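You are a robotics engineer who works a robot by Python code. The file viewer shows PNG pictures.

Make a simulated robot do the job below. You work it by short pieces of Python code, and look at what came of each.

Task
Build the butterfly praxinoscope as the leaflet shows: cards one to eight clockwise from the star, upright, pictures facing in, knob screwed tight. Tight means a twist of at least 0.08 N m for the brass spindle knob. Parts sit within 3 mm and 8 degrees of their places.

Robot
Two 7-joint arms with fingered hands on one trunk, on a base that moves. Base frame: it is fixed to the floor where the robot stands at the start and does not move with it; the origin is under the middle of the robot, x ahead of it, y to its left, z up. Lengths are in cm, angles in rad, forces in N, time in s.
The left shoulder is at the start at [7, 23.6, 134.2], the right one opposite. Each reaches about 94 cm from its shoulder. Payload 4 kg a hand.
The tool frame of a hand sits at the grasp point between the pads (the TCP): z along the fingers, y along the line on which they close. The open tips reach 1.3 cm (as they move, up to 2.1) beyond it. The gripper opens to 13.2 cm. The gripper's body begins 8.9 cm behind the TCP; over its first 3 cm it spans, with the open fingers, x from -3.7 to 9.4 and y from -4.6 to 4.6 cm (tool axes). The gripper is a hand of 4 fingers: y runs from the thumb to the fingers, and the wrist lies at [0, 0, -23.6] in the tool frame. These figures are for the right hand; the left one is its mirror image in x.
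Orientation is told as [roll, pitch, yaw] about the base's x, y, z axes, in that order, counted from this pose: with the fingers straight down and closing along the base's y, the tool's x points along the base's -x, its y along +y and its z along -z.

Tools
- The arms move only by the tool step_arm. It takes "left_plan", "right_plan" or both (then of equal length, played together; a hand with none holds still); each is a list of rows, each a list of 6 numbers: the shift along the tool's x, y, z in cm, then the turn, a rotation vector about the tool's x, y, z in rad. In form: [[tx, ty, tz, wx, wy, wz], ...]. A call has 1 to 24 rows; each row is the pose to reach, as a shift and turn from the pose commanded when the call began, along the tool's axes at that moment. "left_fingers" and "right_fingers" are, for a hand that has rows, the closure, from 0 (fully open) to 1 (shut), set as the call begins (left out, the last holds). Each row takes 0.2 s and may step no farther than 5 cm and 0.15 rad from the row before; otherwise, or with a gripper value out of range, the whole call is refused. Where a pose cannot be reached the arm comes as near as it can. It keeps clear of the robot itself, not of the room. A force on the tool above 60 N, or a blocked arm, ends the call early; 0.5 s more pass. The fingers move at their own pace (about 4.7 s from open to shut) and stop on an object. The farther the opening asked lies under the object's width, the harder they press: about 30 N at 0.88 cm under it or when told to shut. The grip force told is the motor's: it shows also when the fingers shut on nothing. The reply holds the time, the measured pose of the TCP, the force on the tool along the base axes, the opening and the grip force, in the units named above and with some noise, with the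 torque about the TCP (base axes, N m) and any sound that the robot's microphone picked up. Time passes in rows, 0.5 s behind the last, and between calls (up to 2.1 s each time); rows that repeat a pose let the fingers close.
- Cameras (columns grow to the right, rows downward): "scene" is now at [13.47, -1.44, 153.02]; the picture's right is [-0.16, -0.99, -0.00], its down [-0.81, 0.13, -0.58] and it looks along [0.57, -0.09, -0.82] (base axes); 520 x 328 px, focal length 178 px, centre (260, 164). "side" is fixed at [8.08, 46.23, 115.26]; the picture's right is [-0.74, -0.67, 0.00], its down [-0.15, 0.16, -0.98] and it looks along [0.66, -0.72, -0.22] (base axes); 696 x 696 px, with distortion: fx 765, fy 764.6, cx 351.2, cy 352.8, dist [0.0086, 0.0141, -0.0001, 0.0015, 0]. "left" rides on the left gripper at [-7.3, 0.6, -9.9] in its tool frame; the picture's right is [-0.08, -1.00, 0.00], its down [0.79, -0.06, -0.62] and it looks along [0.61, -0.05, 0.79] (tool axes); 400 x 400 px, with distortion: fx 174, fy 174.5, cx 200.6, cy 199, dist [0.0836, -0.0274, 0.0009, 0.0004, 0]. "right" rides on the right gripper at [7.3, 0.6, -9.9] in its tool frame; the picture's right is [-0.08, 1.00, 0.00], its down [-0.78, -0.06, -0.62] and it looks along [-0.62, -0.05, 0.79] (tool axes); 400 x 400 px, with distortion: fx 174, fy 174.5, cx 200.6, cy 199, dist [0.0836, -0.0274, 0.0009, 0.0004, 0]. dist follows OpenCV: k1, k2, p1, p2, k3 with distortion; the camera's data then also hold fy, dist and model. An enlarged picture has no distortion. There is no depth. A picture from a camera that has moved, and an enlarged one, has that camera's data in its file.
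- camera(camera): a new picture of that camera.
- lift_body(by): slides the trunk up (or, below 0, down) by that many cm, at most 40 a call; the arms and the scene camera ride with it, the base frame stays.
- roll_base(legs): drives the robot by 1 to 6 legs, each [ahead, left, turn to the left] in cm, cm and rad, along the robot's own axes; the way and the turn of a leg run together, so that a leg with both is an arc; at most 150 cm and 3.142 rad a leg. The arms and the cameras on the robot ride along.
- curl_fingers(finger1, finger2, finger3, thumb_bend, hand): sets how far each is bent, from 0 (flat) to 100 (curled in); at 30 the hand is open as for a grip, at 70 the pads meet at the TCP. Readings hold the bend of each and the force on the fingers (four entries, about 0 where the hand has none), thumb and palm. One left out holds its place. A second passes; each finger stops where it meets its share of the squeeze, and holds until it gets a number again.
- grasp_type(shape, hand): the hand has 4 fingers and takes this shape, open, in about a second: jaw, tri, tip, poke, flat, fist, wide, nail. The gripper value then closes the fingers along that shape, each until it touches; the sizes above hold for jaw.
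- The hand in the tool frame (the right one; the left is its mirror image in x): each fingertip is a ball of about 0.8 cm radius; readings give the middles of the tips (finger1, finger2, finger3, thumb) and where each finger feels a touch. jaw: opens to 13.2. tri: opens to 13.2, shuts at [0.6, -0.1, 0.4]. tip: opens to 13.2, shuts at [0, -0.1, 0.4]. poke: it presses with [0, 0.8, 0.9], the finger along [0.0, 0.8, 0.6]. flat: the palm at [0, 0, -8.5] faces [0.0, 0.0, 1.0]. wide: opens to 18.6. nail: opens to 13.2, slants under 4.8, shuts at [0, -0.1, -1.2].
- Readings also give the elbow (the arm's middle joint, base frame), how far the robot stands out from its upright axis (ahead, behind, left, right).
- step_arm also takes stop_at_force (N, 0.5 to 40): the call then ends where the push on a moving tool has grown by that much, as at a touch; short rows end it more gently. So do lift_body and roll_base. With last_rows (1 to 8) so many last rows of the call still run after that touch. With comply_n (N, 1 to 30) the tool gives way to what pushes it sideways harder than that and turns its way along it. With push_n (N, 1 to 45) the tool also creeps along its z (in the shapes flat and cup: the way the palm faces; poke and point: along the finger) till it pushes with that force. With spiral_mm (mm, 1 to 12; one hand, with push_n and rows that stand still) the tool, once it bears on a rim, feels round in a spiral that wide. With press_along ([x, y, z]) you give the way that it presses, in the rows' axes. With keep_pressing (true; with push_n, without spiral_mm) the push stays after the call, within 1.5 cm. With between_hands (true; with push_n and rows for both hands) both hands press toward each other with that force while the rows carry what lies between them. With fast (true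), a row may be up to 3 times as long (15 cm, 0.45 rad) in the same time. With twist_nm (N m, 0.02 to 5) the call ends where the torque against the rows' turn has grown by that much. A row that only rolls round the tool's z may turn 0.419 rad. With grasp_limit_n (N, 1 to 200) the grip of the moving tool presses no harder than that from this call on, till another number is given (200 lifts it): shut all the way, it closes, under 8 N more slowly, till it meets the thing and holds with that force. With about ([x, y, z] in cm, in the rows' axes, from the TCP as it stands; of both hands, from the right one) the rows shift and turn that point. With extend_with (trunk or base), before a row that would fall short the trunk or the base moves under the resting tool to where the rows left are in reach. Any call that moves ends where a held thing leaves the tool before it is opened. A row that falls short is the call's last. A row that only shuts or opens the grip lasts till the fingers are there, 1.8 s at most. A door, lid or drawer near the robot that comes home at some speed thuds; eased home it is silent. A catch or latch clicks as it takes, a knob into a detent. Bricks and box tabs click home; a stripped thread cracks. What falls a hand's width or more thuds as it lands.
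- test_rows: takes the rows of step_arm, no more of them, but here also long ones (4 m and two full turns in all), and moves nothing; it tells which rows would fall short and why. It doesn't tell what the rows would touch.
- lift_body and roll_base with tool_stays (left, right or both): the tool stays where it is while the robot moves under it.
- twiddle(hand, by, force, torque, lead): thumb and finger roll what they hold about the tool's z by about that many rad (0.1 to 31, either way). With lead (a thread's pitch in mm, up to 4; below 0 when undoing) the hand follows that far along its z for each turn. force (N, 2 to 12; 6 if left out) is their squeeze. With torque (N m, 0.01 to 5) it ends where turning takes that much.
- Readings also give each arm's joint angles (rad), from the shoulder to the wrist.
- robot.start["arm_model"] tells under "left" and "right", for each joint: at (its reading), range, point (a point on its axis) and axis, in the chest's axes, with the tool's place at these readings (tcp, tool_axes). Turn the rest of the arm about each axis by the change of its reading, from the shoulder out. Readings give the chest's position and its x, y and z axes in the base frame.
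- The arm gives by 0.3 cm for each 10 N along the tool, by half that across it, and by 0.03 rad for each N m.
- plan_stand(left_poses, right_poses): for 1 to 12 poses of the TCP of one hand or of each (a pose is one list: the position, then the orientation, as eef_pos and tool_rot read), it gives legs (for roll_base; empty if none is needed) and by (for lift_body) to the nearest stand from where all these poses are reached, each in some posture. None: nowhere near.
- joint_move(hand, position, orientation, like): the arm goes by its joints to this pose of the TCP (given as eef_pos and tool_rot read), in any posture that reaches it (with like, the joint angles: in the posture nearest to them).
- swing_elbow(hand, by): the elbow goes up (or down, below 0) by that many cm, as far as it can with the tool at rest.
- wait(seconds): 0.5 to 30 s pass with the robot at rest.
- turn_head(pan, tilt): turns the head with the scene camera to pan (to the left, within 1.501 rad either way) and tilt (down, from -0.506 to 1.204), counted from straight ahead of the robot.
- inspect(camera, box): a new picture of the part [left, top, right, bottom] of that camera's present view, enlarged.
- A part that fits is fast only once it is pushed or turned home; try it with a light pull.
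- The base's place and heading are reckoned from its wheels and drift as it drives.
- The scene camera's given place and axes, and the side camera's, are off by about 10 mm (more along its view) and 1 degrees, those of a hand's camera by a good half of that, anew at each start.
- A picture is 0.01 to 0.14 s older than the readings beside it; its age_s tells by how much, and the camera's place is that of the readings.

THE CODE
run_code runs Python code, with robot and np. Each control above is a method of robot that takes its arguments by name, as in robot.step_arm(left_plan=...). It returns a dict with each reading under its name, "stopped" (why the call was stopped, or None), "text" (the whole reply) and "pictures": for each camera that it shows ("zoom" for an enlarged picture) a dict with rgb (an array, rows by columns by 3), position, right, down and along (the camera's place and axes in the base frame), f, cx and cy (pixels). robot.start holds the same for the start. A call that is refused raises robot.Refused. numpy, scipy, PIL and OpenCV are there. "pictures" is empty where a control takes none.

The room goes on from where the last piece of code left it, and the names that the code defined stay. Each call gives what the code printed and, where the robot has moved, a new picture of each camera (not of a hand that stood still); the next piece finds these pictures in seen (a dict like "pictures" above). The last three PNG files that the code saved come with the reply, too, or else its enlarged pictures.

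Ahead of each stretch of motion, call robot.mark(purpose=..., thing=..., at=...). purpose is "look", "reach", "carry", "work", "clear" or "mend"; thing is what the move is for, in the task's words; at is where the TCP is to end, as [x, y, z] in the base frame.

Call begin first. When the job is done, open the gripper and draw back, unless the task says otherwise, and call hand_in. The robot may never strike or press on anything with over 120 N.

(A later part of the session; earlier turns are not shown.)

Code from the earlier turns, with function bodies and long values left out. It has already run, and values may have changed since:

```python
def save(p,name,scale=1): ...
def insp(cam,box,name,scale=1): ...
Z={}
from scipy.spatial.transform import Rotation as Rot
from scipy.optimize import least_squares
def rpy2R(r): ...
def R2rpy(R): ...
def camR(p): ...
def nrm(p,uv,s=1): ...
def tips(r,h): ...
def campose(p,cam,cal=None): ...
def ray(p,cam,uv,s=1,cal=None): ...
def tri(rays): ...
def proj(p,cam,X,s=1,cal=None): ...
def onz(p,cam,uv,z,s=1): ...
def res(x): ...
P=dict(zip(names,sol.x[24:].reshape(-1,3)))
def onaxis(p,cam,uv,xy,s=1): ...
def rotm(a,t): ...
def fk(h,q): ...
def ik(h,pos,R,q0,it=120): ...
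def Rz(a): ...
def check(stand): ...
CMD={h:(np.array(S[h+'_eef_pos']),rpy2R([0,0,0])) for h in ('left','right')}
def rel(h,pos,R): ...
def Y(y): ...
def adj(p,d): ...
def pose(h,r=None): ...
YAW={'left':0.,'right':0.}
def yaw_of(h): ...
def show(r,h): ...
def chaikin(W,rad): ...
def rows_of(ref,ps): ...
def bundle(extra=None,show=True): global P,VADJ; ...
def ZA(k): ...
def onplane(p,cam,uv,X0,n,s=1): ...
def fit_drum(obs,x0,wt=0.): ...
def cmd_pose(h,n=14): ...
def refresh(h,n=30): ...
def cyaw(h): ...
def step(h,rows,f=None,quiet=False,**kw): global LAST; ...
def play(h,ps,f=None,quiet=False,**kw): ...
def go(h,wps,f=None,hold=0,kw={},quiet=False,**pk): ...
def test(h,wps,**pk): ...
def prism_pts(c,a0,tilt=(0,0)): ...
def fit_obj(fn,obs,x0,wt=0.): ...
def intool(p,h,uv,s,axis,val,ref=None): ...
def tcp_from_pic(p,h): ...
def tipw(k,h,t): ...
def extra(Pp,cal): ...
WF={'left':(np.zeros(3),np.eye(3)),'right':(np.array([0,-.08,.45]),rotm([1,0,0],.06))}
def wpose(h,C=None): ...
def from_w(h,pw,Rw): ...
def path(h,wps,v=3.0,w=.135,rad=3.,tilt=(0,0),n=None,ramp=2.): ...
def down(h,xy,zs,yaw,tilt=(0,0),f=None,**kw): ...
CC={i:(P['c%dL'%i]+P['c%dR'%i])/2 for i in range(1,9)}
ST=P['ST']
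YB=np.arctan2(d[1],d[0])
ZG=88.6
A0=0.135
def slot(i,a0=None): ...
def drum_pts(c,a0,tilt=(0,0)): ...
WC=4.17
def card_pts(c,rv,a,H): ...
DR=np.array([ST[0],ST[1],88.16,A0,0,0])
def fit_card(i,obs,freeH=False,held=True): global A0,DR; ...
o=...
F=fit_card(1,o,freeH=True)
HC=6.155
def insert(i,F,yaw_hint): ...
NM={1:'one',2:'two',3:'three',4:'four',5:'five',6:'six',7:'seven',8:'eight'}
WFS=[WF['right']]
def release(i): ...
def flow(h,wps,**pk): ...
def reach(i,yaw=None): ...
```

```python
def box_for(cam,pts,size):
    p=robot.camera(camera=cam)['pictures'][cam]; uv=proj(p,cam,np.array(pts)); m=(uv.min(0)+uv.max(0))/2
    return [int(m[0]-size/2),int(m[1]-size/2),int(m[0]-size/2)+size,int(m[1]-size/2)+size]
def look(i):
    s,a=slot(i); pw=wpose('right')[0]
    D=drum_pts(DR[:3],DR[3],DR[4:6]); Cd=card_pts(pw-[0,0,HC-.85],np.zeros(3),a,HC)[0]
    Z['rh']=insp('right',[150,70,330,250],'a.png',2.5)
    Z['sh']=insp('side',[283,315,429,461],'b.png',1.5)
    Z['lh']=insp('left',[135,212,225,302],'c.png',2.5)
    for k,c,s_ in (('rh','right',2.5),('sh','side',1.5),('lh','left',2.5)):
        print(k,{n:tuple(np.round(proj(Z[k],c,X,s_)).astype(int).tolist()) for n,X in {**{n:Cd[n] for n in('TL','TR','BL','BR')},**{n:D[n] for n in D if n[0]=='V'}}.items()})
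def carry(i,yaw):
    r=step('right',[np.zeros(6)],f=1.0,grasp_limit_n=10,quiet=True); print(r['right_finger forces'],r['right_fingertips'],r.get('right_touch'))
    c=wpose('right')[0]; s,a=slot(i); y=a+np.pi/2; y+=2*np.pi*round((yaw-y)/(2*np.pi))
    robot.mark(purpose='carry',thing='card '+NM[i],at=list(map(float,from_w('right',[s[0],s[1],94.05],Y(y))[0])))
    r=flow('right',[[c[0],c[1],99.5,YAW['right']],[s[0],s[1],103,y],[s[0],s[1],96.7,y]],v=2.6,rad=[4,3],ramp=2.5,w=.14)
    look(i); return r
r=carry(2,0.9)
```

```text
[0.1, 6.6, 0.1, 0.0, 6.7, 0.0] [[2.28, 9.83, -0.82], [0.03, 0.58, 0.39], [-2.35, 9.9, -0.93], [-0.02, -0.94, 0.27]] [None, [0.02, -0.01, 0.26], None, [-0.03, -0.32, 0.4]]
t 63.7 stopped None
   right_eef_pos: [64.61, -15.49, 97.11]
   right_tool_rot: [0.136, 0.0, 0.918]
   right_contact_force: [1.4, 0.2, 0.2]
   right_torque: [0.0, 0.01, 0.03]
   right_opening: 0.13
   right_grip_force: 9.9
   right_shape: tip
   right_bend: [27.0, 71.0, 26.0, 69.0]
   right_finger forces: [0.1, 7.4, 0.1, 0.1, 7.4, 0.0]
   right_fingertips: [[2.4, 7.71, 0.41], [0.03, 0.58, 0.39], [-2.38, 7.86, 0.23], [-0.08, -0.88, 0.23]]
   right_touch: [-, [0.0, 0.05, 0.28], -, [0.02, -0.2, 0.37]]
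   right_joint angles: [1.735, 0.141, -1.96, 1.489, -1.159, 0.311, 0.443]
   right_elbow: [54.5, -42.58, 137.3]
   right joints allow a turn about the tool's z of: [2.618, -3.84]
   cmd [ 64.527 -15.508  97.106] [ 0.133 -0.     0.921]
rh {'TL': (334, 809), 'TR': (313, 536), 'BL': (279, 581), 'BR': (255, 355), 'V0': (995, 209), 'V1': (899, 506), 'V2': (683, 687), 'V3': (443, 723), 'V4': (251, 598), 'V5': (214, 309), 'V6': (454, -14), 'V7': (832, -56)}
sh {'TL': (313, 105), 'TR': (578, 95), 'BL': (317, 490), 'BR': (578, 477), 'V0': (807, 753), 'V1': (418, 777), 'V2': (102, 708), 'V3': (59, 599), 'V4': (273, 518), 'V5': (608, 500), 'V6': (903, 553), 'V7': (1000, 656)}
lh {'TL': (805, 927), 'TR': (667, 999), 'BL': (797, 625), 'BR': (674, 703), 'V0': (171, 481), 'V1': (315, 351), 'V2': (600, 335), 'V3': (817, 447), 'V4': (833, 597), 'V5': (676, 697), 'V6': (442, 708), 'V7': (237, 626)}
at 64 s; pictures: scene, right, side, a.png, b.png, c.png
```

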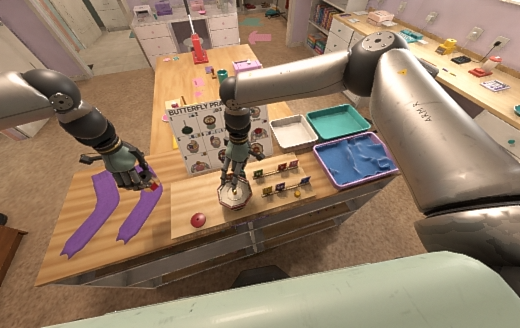

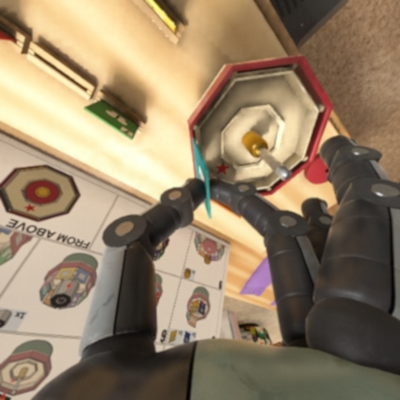

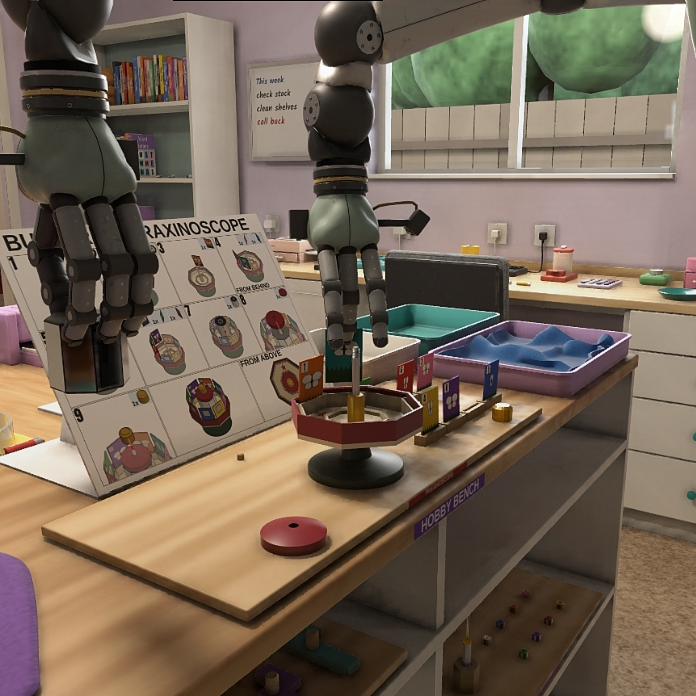

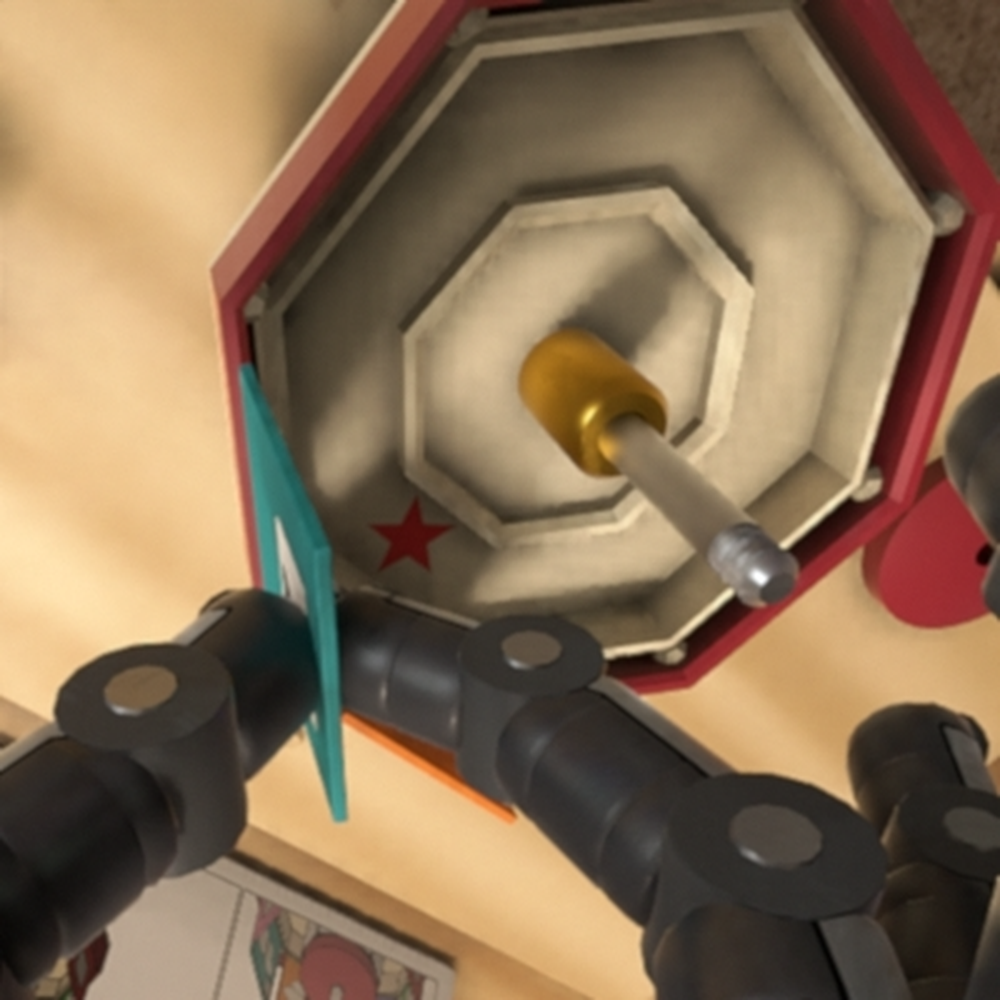

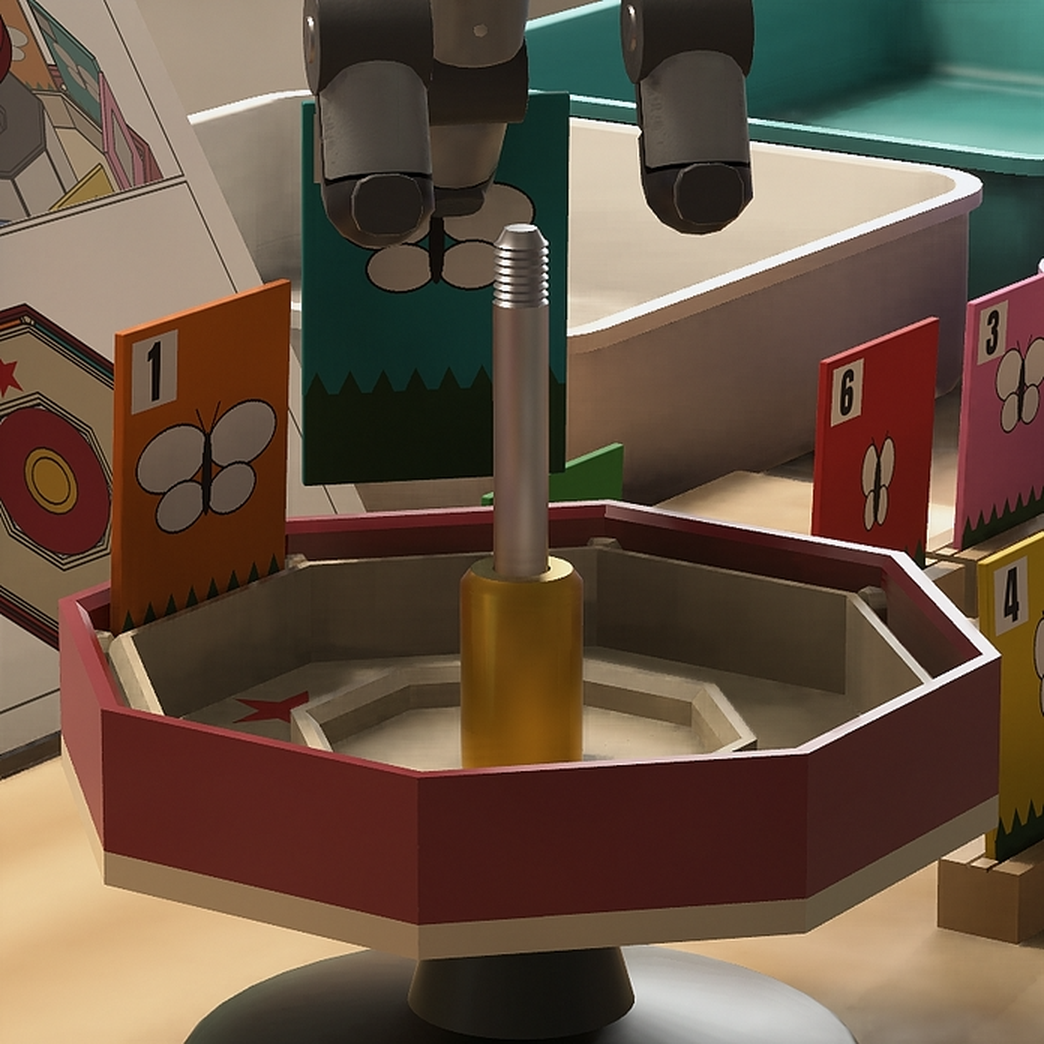

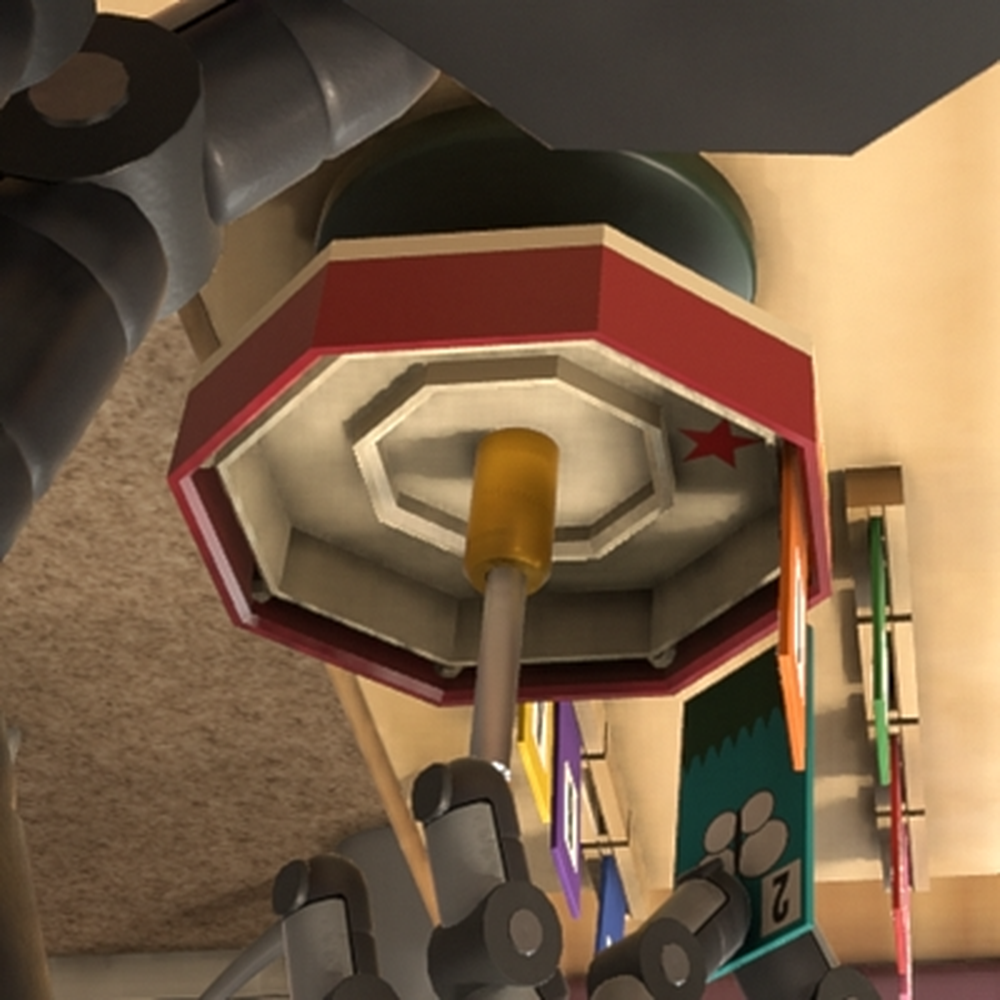

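```python
SD=dict(V0=(807,753),V1=(417,779),V2=(101,709),V3=(59,599),V5=(608,500),V6=(903,552),V7=(1001,656))
LD=dict(V0=(167,476),V1=(313,348),V2=(599,333),V4=(831,596),V5=(675,695),V6=(441,705),V7=(236,625),B1=(328,260),B2=(602,246))
o=[(Z['rh'],'right',2.5,dict(TR=(321,548),TL=(340,821),BR=(246,366),V5=(217,306),V1=(904,504),V2=(689,687),I5=(284,315),I6=(481,61),I1=(851,481),Q5=(405,332),Q4=(405,472),Q3=(497,546),Q6=(515,204),Q7=(668,187),Q0=(753,289),ST=(777,585))),
(Z['sh'],'side',1.5,dict(SD,TL=(301,101),TR=(569,92),BLf=(303,486),BRf=(565,472))),
(Z['lh'],'left',2.5,dict(LD,TL=(810,929),BRf=(684,703),BL=(810,627)))]
F=fit_card(2,o)
```

```text
residual right V1 [ 4.027 -0.851]
drum [ 59.925 -12.018  88.137   0.136  -0.001  -0.001] H 6.156
bottom - slot (out, along, z): [0.294 0.189 2.71 ] sd [0.025 0.028 0.016]
turn (in-plane, lean, yaw): [ 0.004 -0.038 -0.001] sd [0.003 0.005 0.006]
in hand [-0.163 -0.322  0.317] [ 0.17  -0.004  0.001]
at 64 s; pictures: none, as the robot has not moved
```

```python
def after():
    Z['ra']=insp('right',[150,70,330,250],'a.png',2)
    Z['sa']=insp('side',[283,315,429,461],'b.png',1.2)
r=insert(2,F,.9); WFS.append(F['wf']); after()
```

```text
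t 66.4 stopped None
   right_eef_pos: [64.38, -15.58, 94.33]
   right_tool_rot: [0.172, 0.002, 0.919]
   right_contact_force: [-0.3, -0.9, 1.0]
   right_torque: [-0.01, 0.03, -0.01]
   right_opening: 0.13
   right_grip_force: 9.4
   right_shape: tip
   right_bend: [27.0, 71.0, 26.0, 69.0]
   right_finger forces: [0.1, 7.4, 0.1, 0.1, 7.9, 0.0]
   right_fingertips: [[2.4, 7.71, 0.41], [0.03, 0.58, 0.39], [-2.38, 7.86, 0.23], [-0.08, -0.88, 0.23]]
   right_touch: [-, [-0.03, 0.01, 0.32], -, [0.01, -0.17, 0.37]]
   right_joint angles: [1.677, 0.145, -1.977, 1.452, -1.124, 0.305, 0.408]
   right_elbow: [54.92, -42.32, 135.54]
   right joints allow a turn about the tool's z of: [2.618, -3.665]
   cmd [ 64.363 -15.591  94.37 ] [0.17  0.004 0.922]
at 66 s; pictures: scene, right, side, a.png, b.png
```

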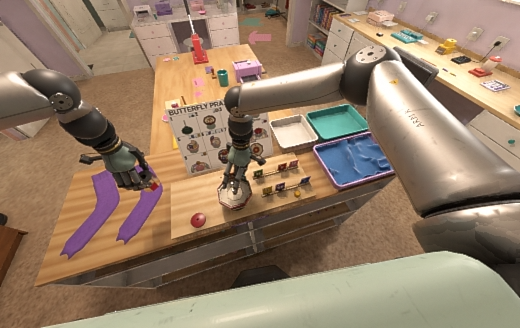

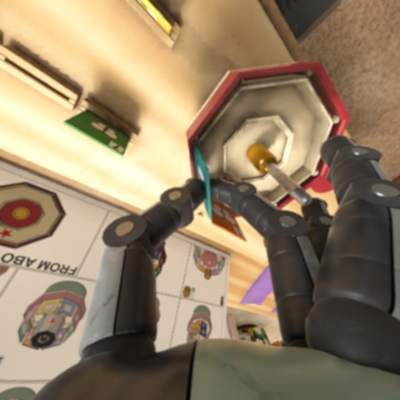

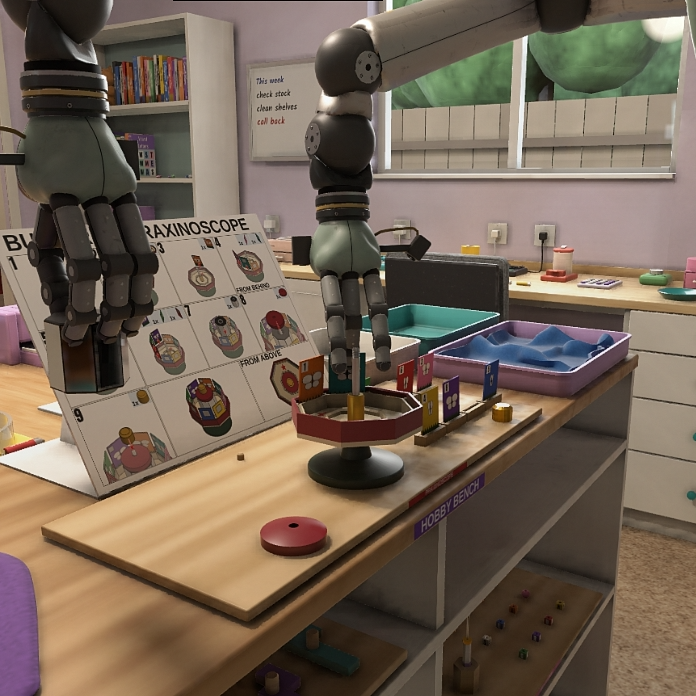

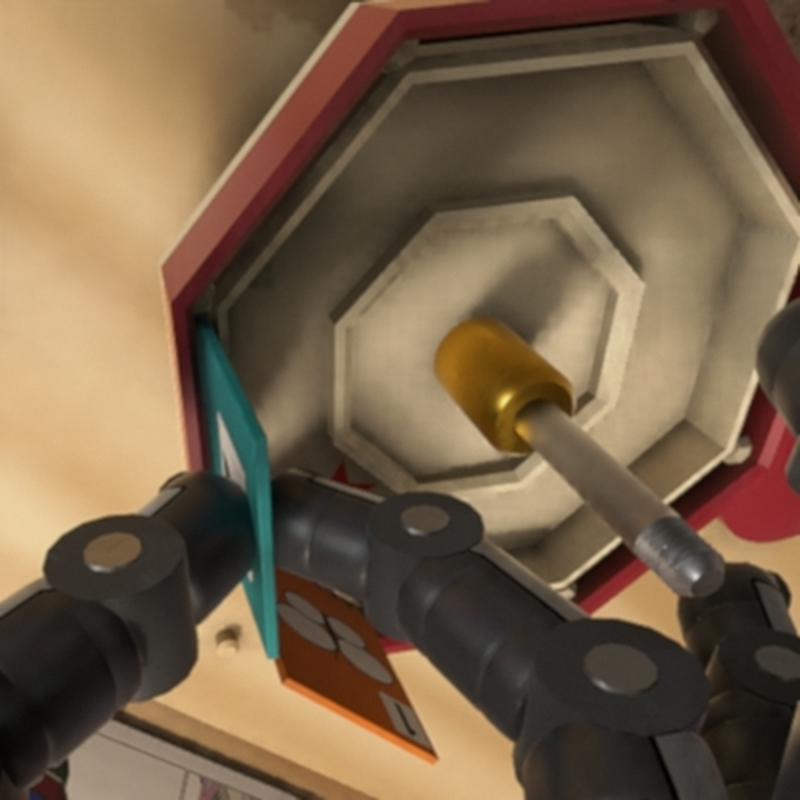

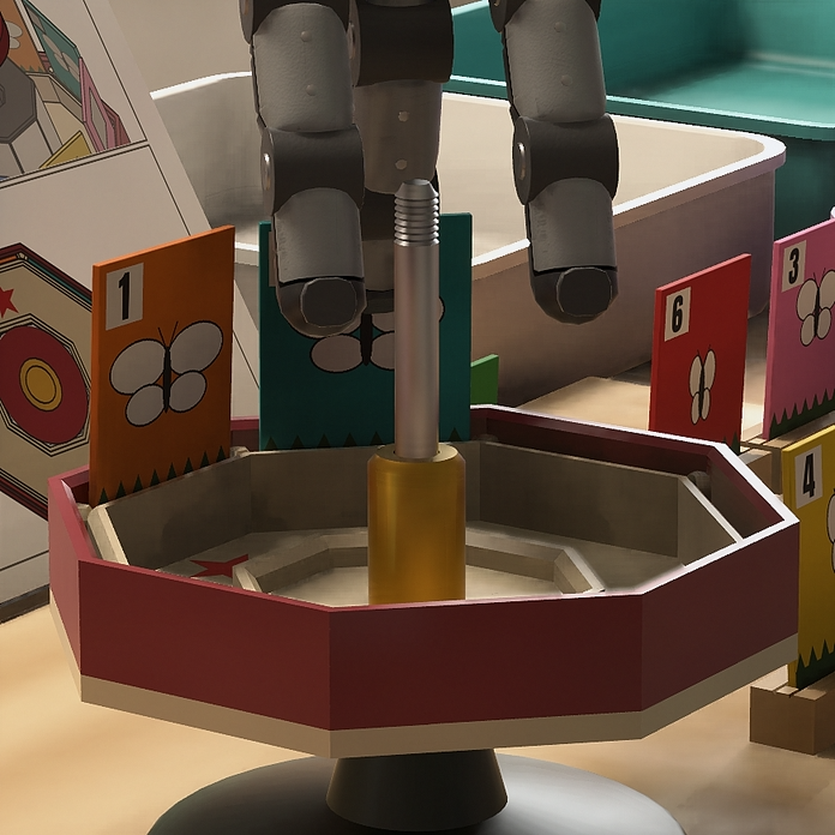

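```python
release(2); r=reach(3)
```

```text
t 72.0 stopped None
   right_eef_pos: [70.7, -39.35, 88.96]
   right_tool_rot: [0.152, -0.003, 1.705]
   right_contact_force: [1.0, 0.9, 1.0]
   right_torque: [-0.01, -0.03, 0.0]
   right_opening: 1.7
   right_grip_force: 0.1
   right_shape: tip
   right_bend: [3.0, 65.0, 0.0, 65.0]
   right_finger forces: [0.1, 0.0, 0.0, 0.0, 0.0, 0.0]
   right_fingertips: [[2.34, 10.01, -0.92], [0.0, 1.55, 0.49], [-2.36, 10.31, -1.19], [0.07, -1.78, 0.44]]
   right_joint angles: [1.655, 0.41, -2.203, 1.267, -1.124, 0.347, -0.834]
   right_elbow: [52.92, -51.8, 133.61]
   right joints allow a turn about the tool's z of: [4.014, -2.269]
   cmd [ 70.738 -39.301  88.986] [0.152 0.    1.708]
[[389.153 511.589]
 [369.824 312.251]]
at 72 s; pictures: scene, right, side, a.png
```

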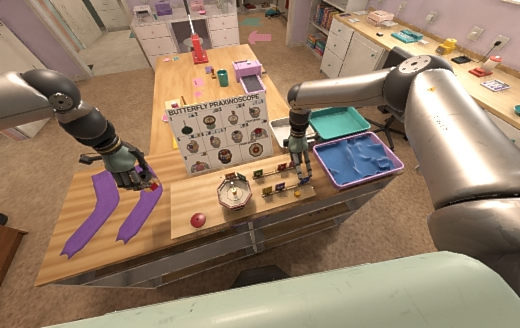

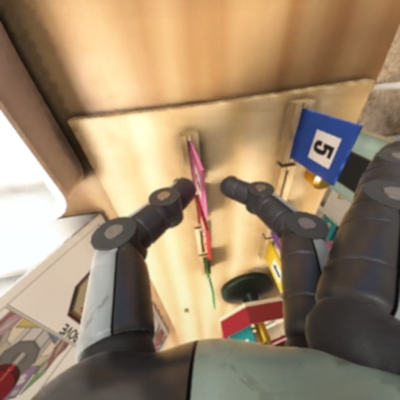

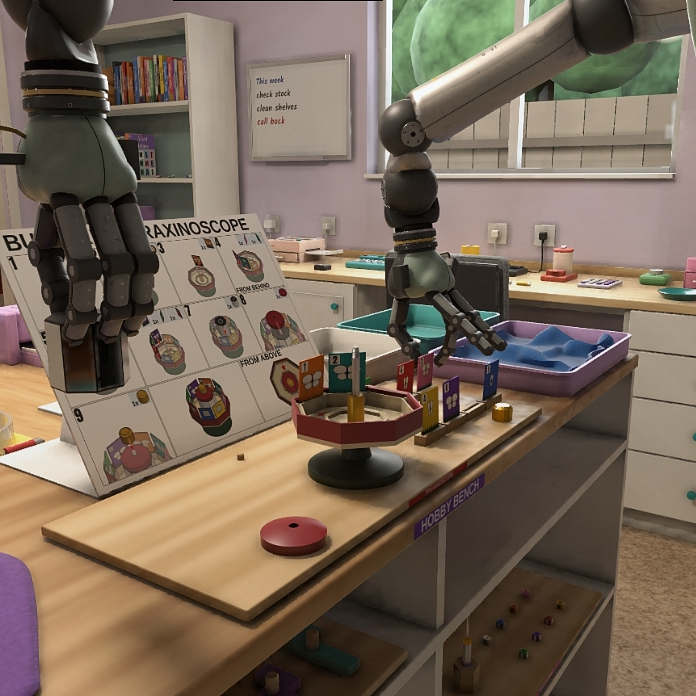

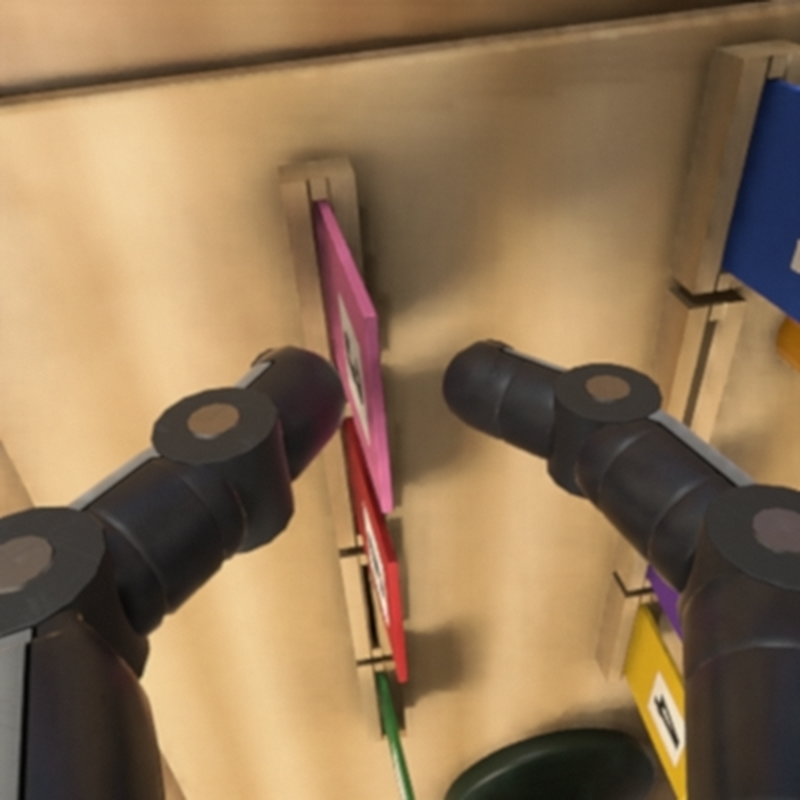

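```python
r=carry(3,0.14)
```

```text
[0.0, 6.8, 0.0, 0.0, 8.4, 0.0] [[2.32, 9.88, -0.79], [-0.08, 0.55, 0.55], [-2.28, 9.77, -0.81], [-0.04, -0.84, 0.45]] [None, [0.01, 0.02, 0.35], None, [-0.03, -0.18, 0.62]]
t 77.7 stopped None
   right_eef_pos: [60.8, -17.76, 96.98]
   right_tool_rot: [0.151, 0.003, 0.137]
   right_contact_force: [-0.5, 0.7, -0.3]
   right_torque: [-0.01, -0.01, -0.02]
   right_opening: 0.0
   right_grip_force: 10.3
   right_shape: tip
   right_bend: [27.0, 71.0, 25.0, 70.0]
   right_finger forces: [0.0, 8.5, 0.1, 0.0, 8.6, 0.0]
   right_fingertips: [[2.39, 7.78, 0.36], [-0.08, 0.55, 0.55], [-2.29, 7.88, 0.28], [0.03, -0.8, 0.43]]
   right_touch: [-, [-0.01, 0.14, 0.33], -, [0.04, -0.13, 0.47]]
   right_joint angles: [1.665, 0.337, -1.841, 1.796, -1.173, 0.072, 1.321]
   right_elbow: [53.77, -48.92, 135.09]
   right joints allow a turn about the tool's z of: [1.745, -4.538]
   cmd [ 60.701 -17.698  97.086] [0.152 0.    0.136]
rh {'TL': (327, 819), 'TR': (305, 546), 'BL': (269, 589), 'BR': (244, 362), 'V0': (814, -48), 'V1': (977, 215), 'V2': (884, 510), 'V3': (671, 691), 'V4': (432, 728), 'V5': (239, 605), 'V6': (201, 316), 'V7': (439, -6)}
sh {'TL': (623, 96), 'TR': (855, 127), 'BL': (622, 479), 'BR': (850, 519), 'V0': (806, 754), 'V1': (417, 778), 'V2': (102, 709), 'V3': (59, 600), 'V4': (273, 518), 'V5': (608, 500), 'V6': (902, 553), 'V7': (999, 656)}
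lh {'TL': (636, 1007), 'TR': (430, 1014), 'BL': (647, 710), 'BR': (463, 719), 'V0': (173, 481), 'V1': (317, 351), 'V2': (602, 335), 'V3': (819, 446), 'V4': (835, 597), 'V5': (677, 698), 'V6': (443, 709), 'V7': (239, 626)}
at 78 s; pictures: scene, right, side, a.png, b.png, c.png
```

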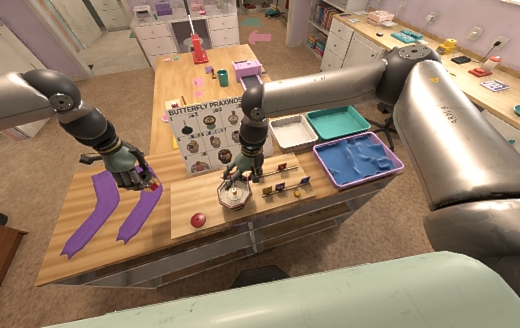

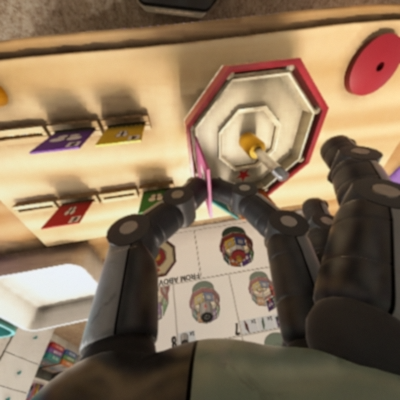

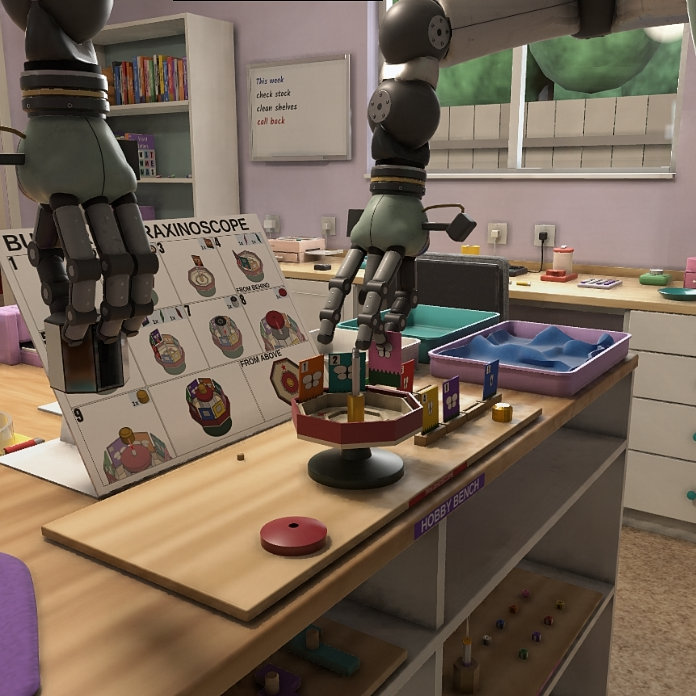

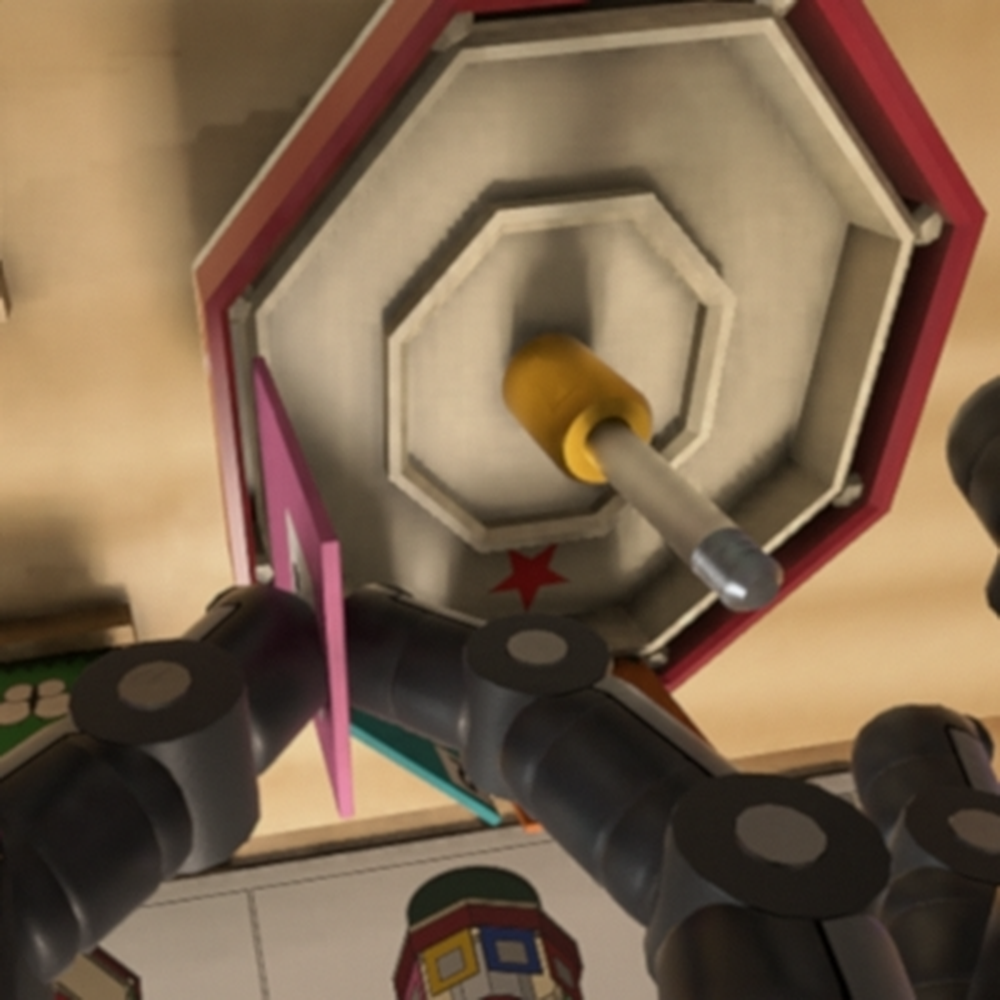

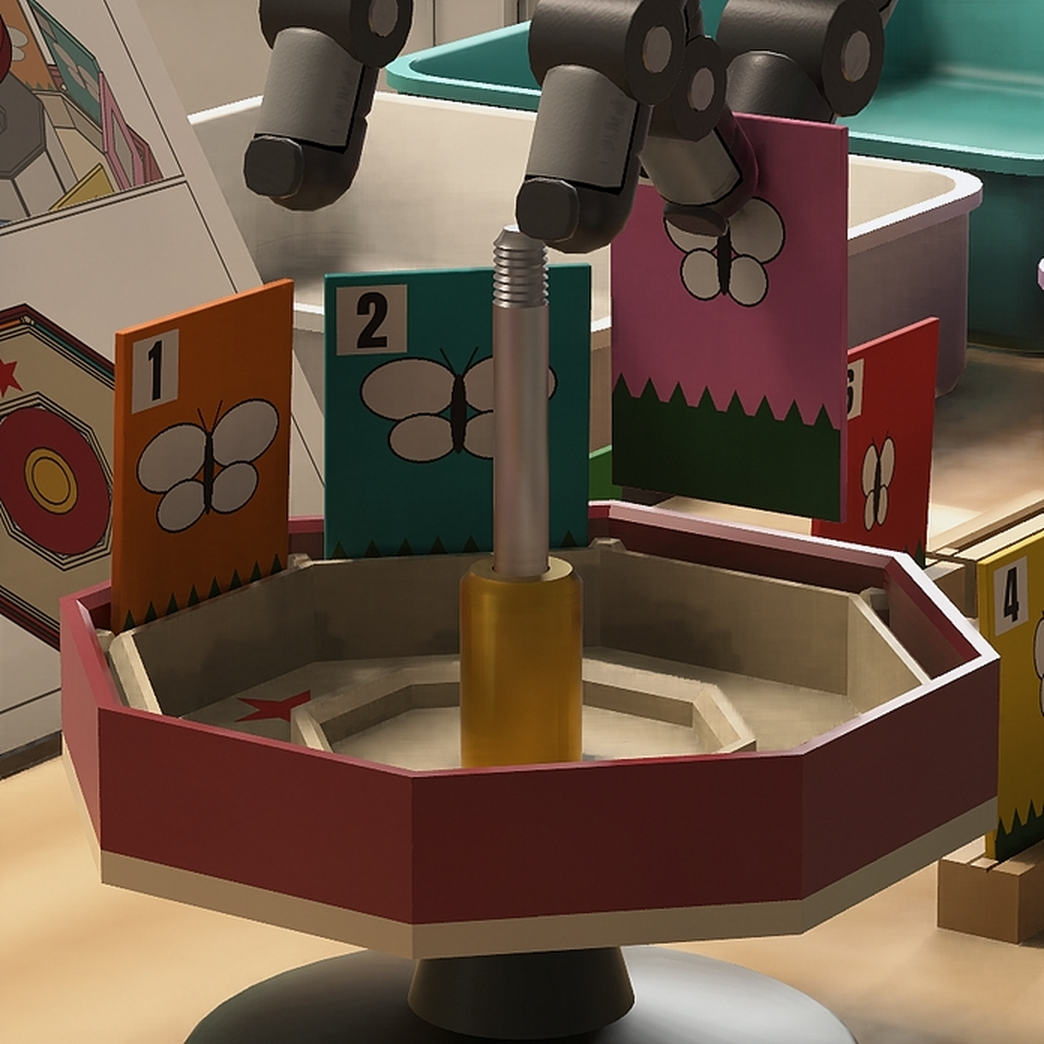

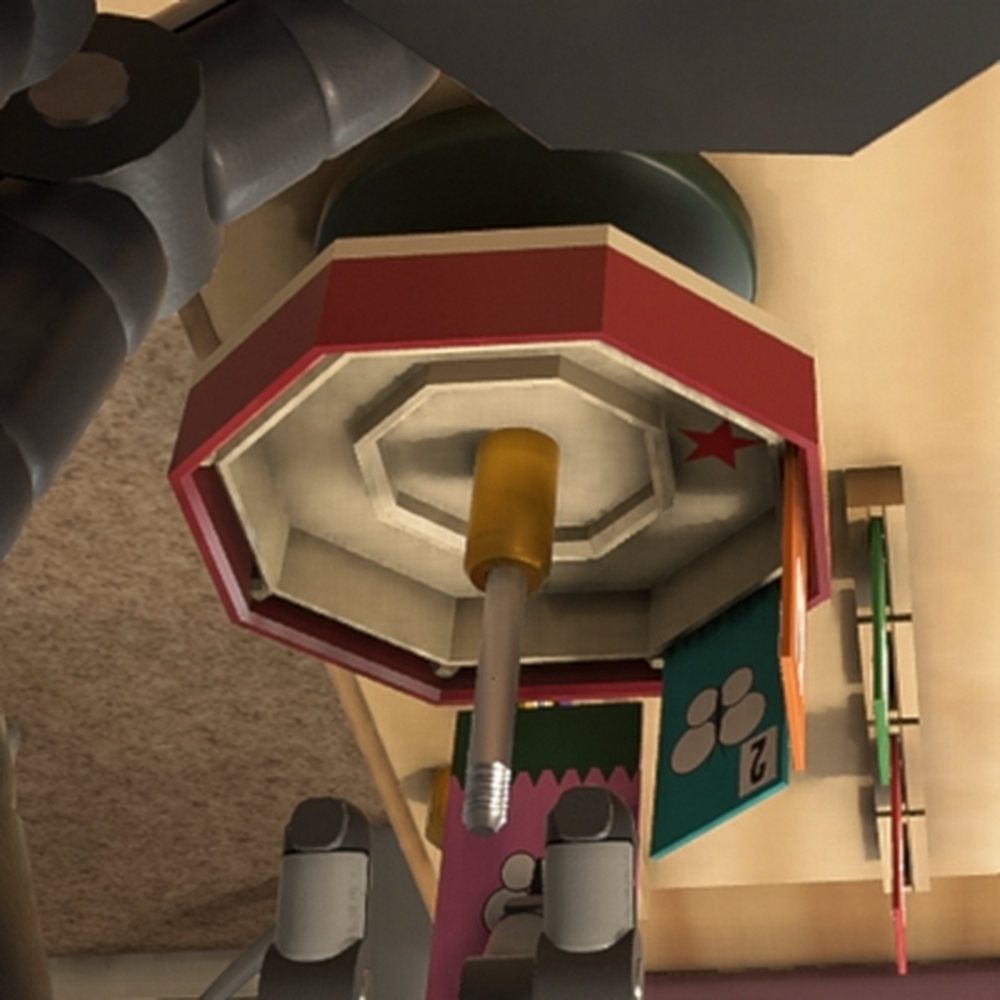

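```python
SD=dict(V0=(802,754),V1=(411,779),V2=(98,708),V3=(60,598),V5=(612,501),V6=(905,553),V7=(1000,658))
LD=dict(V0=(168,475),V1=(317,347),V2=(603,333),V4=(830,598),V6=(438,705),V7=(233,622),B1=(331,260),B2=(606,246))
o=[(Z['rh'],'right',2.5,dict(TR=(330,543),TL=(346,815),BR=(258,358),V6=(202,312),V1=(987,214),V2=(889,513),I6=(269,321),I7=(465,67),I0=(766,35),I1=(899,240),I2=(836,485),Q6=(389,338),Q5=(390,479),Q4=(479,552),Q7=(498,210),Q0=(652,193),Q1=(736,296))),
(Z['sh'],'side',1.5,dict(SD,TR=(843,127),BLf=(612,485),BR=(842,520))),
(Z['lh'],'left',2.5,dict(LD,BRf=(457,712),BLf=(643,703)))]
F=fit_card(3,o)
def sane(F): return np.linalg.norm(F['c'][:2]-F['slot'][:2])<.6 and abs(F['c'][2]-F['floor']-2.68)<.25
if sane(F):
    r=insert(3,F,.14); WFS.append(F['wf']); after()
```

```text
residual right V6 [ 1.817 -4.524]
  residual right I2 [-4.036  1.246]
drum [ 59.908 -11.986  88.147   0.127  -0.001  -0.001] H 6.153
bottom - slot (out, along, z): [-0.167  0.06   2.661] sd [0.033 0.04  0.021]
turn (in-plane, lean, yaw): [-0.006 -0.013  0.003] sd [0.004 0.005 0.006]
in hand [-0.025 -0.011  0.378] [0.165 0.005 0.007]
t 80.2 stopped None
   right_eef_pos: [60.66, -17.96, 94.44]
   right_tool_rot: [0.163, -0.009, 0.131]
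   right_contact_force: [-0.1, -0.1, 0.0]
   right_torque: [-0.01, 0.01, -0.01]
   right_opening: 0.0
   right_grip_force: 10.2
   right_shape: tip
   right_bend: [27.0, 71.0, 25.0, 70.0]
   right_finger forces: [0.0, 8.6, 0.1, 0.0, 8.6, 0.0]
   right_fingertips: [[2.39, 7.78, 0.36], [-0.08, 0.55, 0.55], [-2.29, 7.88, 0.28], [0.03, -0.8, 0.43]]
   right_touch: [-, [0.07, 0.08, 0.32], -, [0.02, -0.1, 0.46]]
   right_joint angles: [1.614, 0.354, -1.862, 1.791, -1.129, 0.012, 1.295]
   right_elbow: [53.55, -49.47, 133.6]
   right joints allow a turn about the tool's z of: [1.745, -4.538]
   cmd [ 60.64  -17.951  94.387] [ 0.165 -0.006  0.133]
at 80 s; pictures: scene, right, side, a.png, b.png
```

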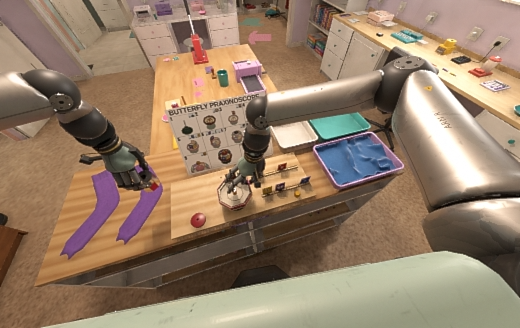

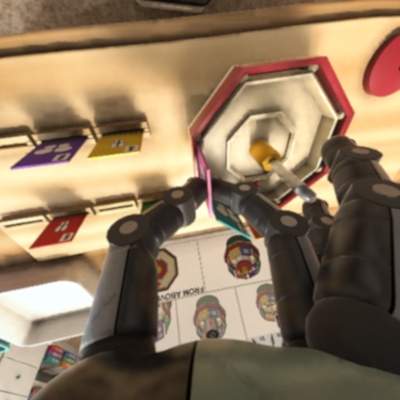

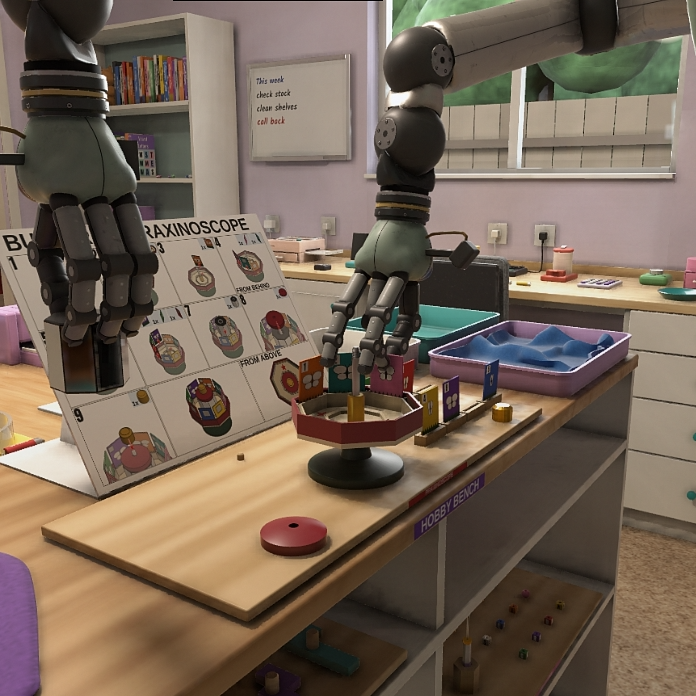

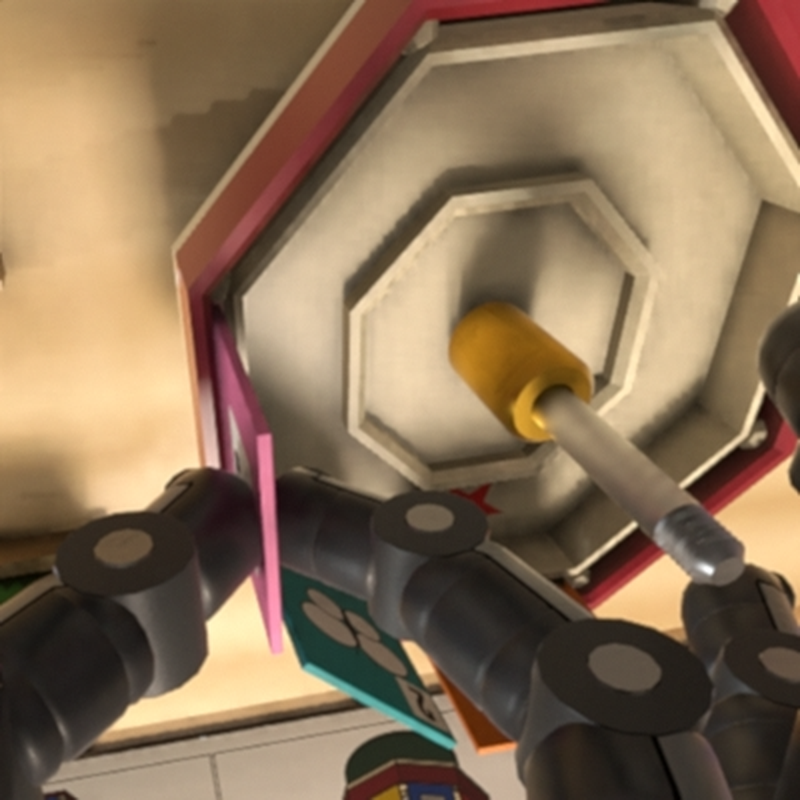

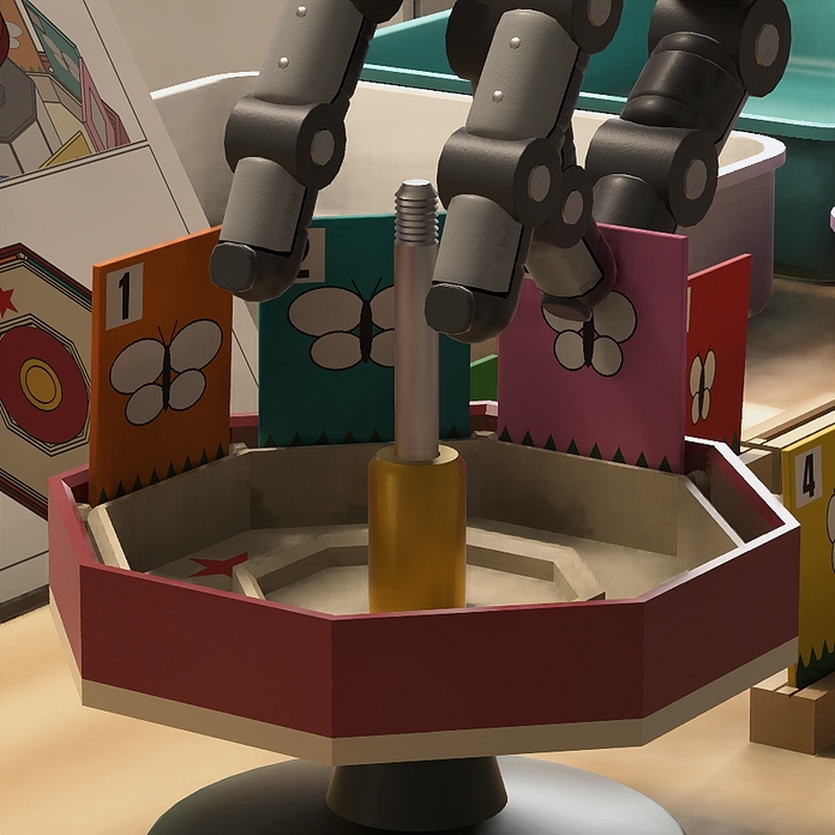

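```python
release(3); r=reach(4); Z['sa']=insp('side',[283,315,429,461],'b.png',1.5)
```

```text
t 85.8 stopped None
   right_eef_pos: [59.15, -25.28, 88.96]
   right_tool_rot: [0.159, 0.003, 1.707]
   right_contact_force: [0.3, 0.5, 0.0]
   right_torque: [-0.01, -0.02, 0.03]
   right_opening: 1.6
   right_grip_force: 0.1
   right_shape: tip
   right_bend: [3.0, 65.0, 2.0, 65.0]
   right_finger forces: [0.0, 0.0, 0.0, 0.0, 0.0, 0.0]
   right_fingertips: [[2.31, 9.96, -1.08], [-0.07, 1.63, 0.5], [-2.27, 10.26, -1.2], [0.03, -1.76, 0.48]]
   right_joint angles: [1.707, 0.262, -2.178, 1.691, -1.038, 0.213, -0.307]
   right_elbow: [54.43, -46.81, 135.43]
   right joints allow a turn about the tool's z of: [3.491, -2.793]
   cmd [ 59.318 -25.206  88.983] [0.156 0.    1.708]
[[389.806 515.701]
 [374.347 319.471]]
at 86 s; pictures: scene, right, side, a.png, b.png
```

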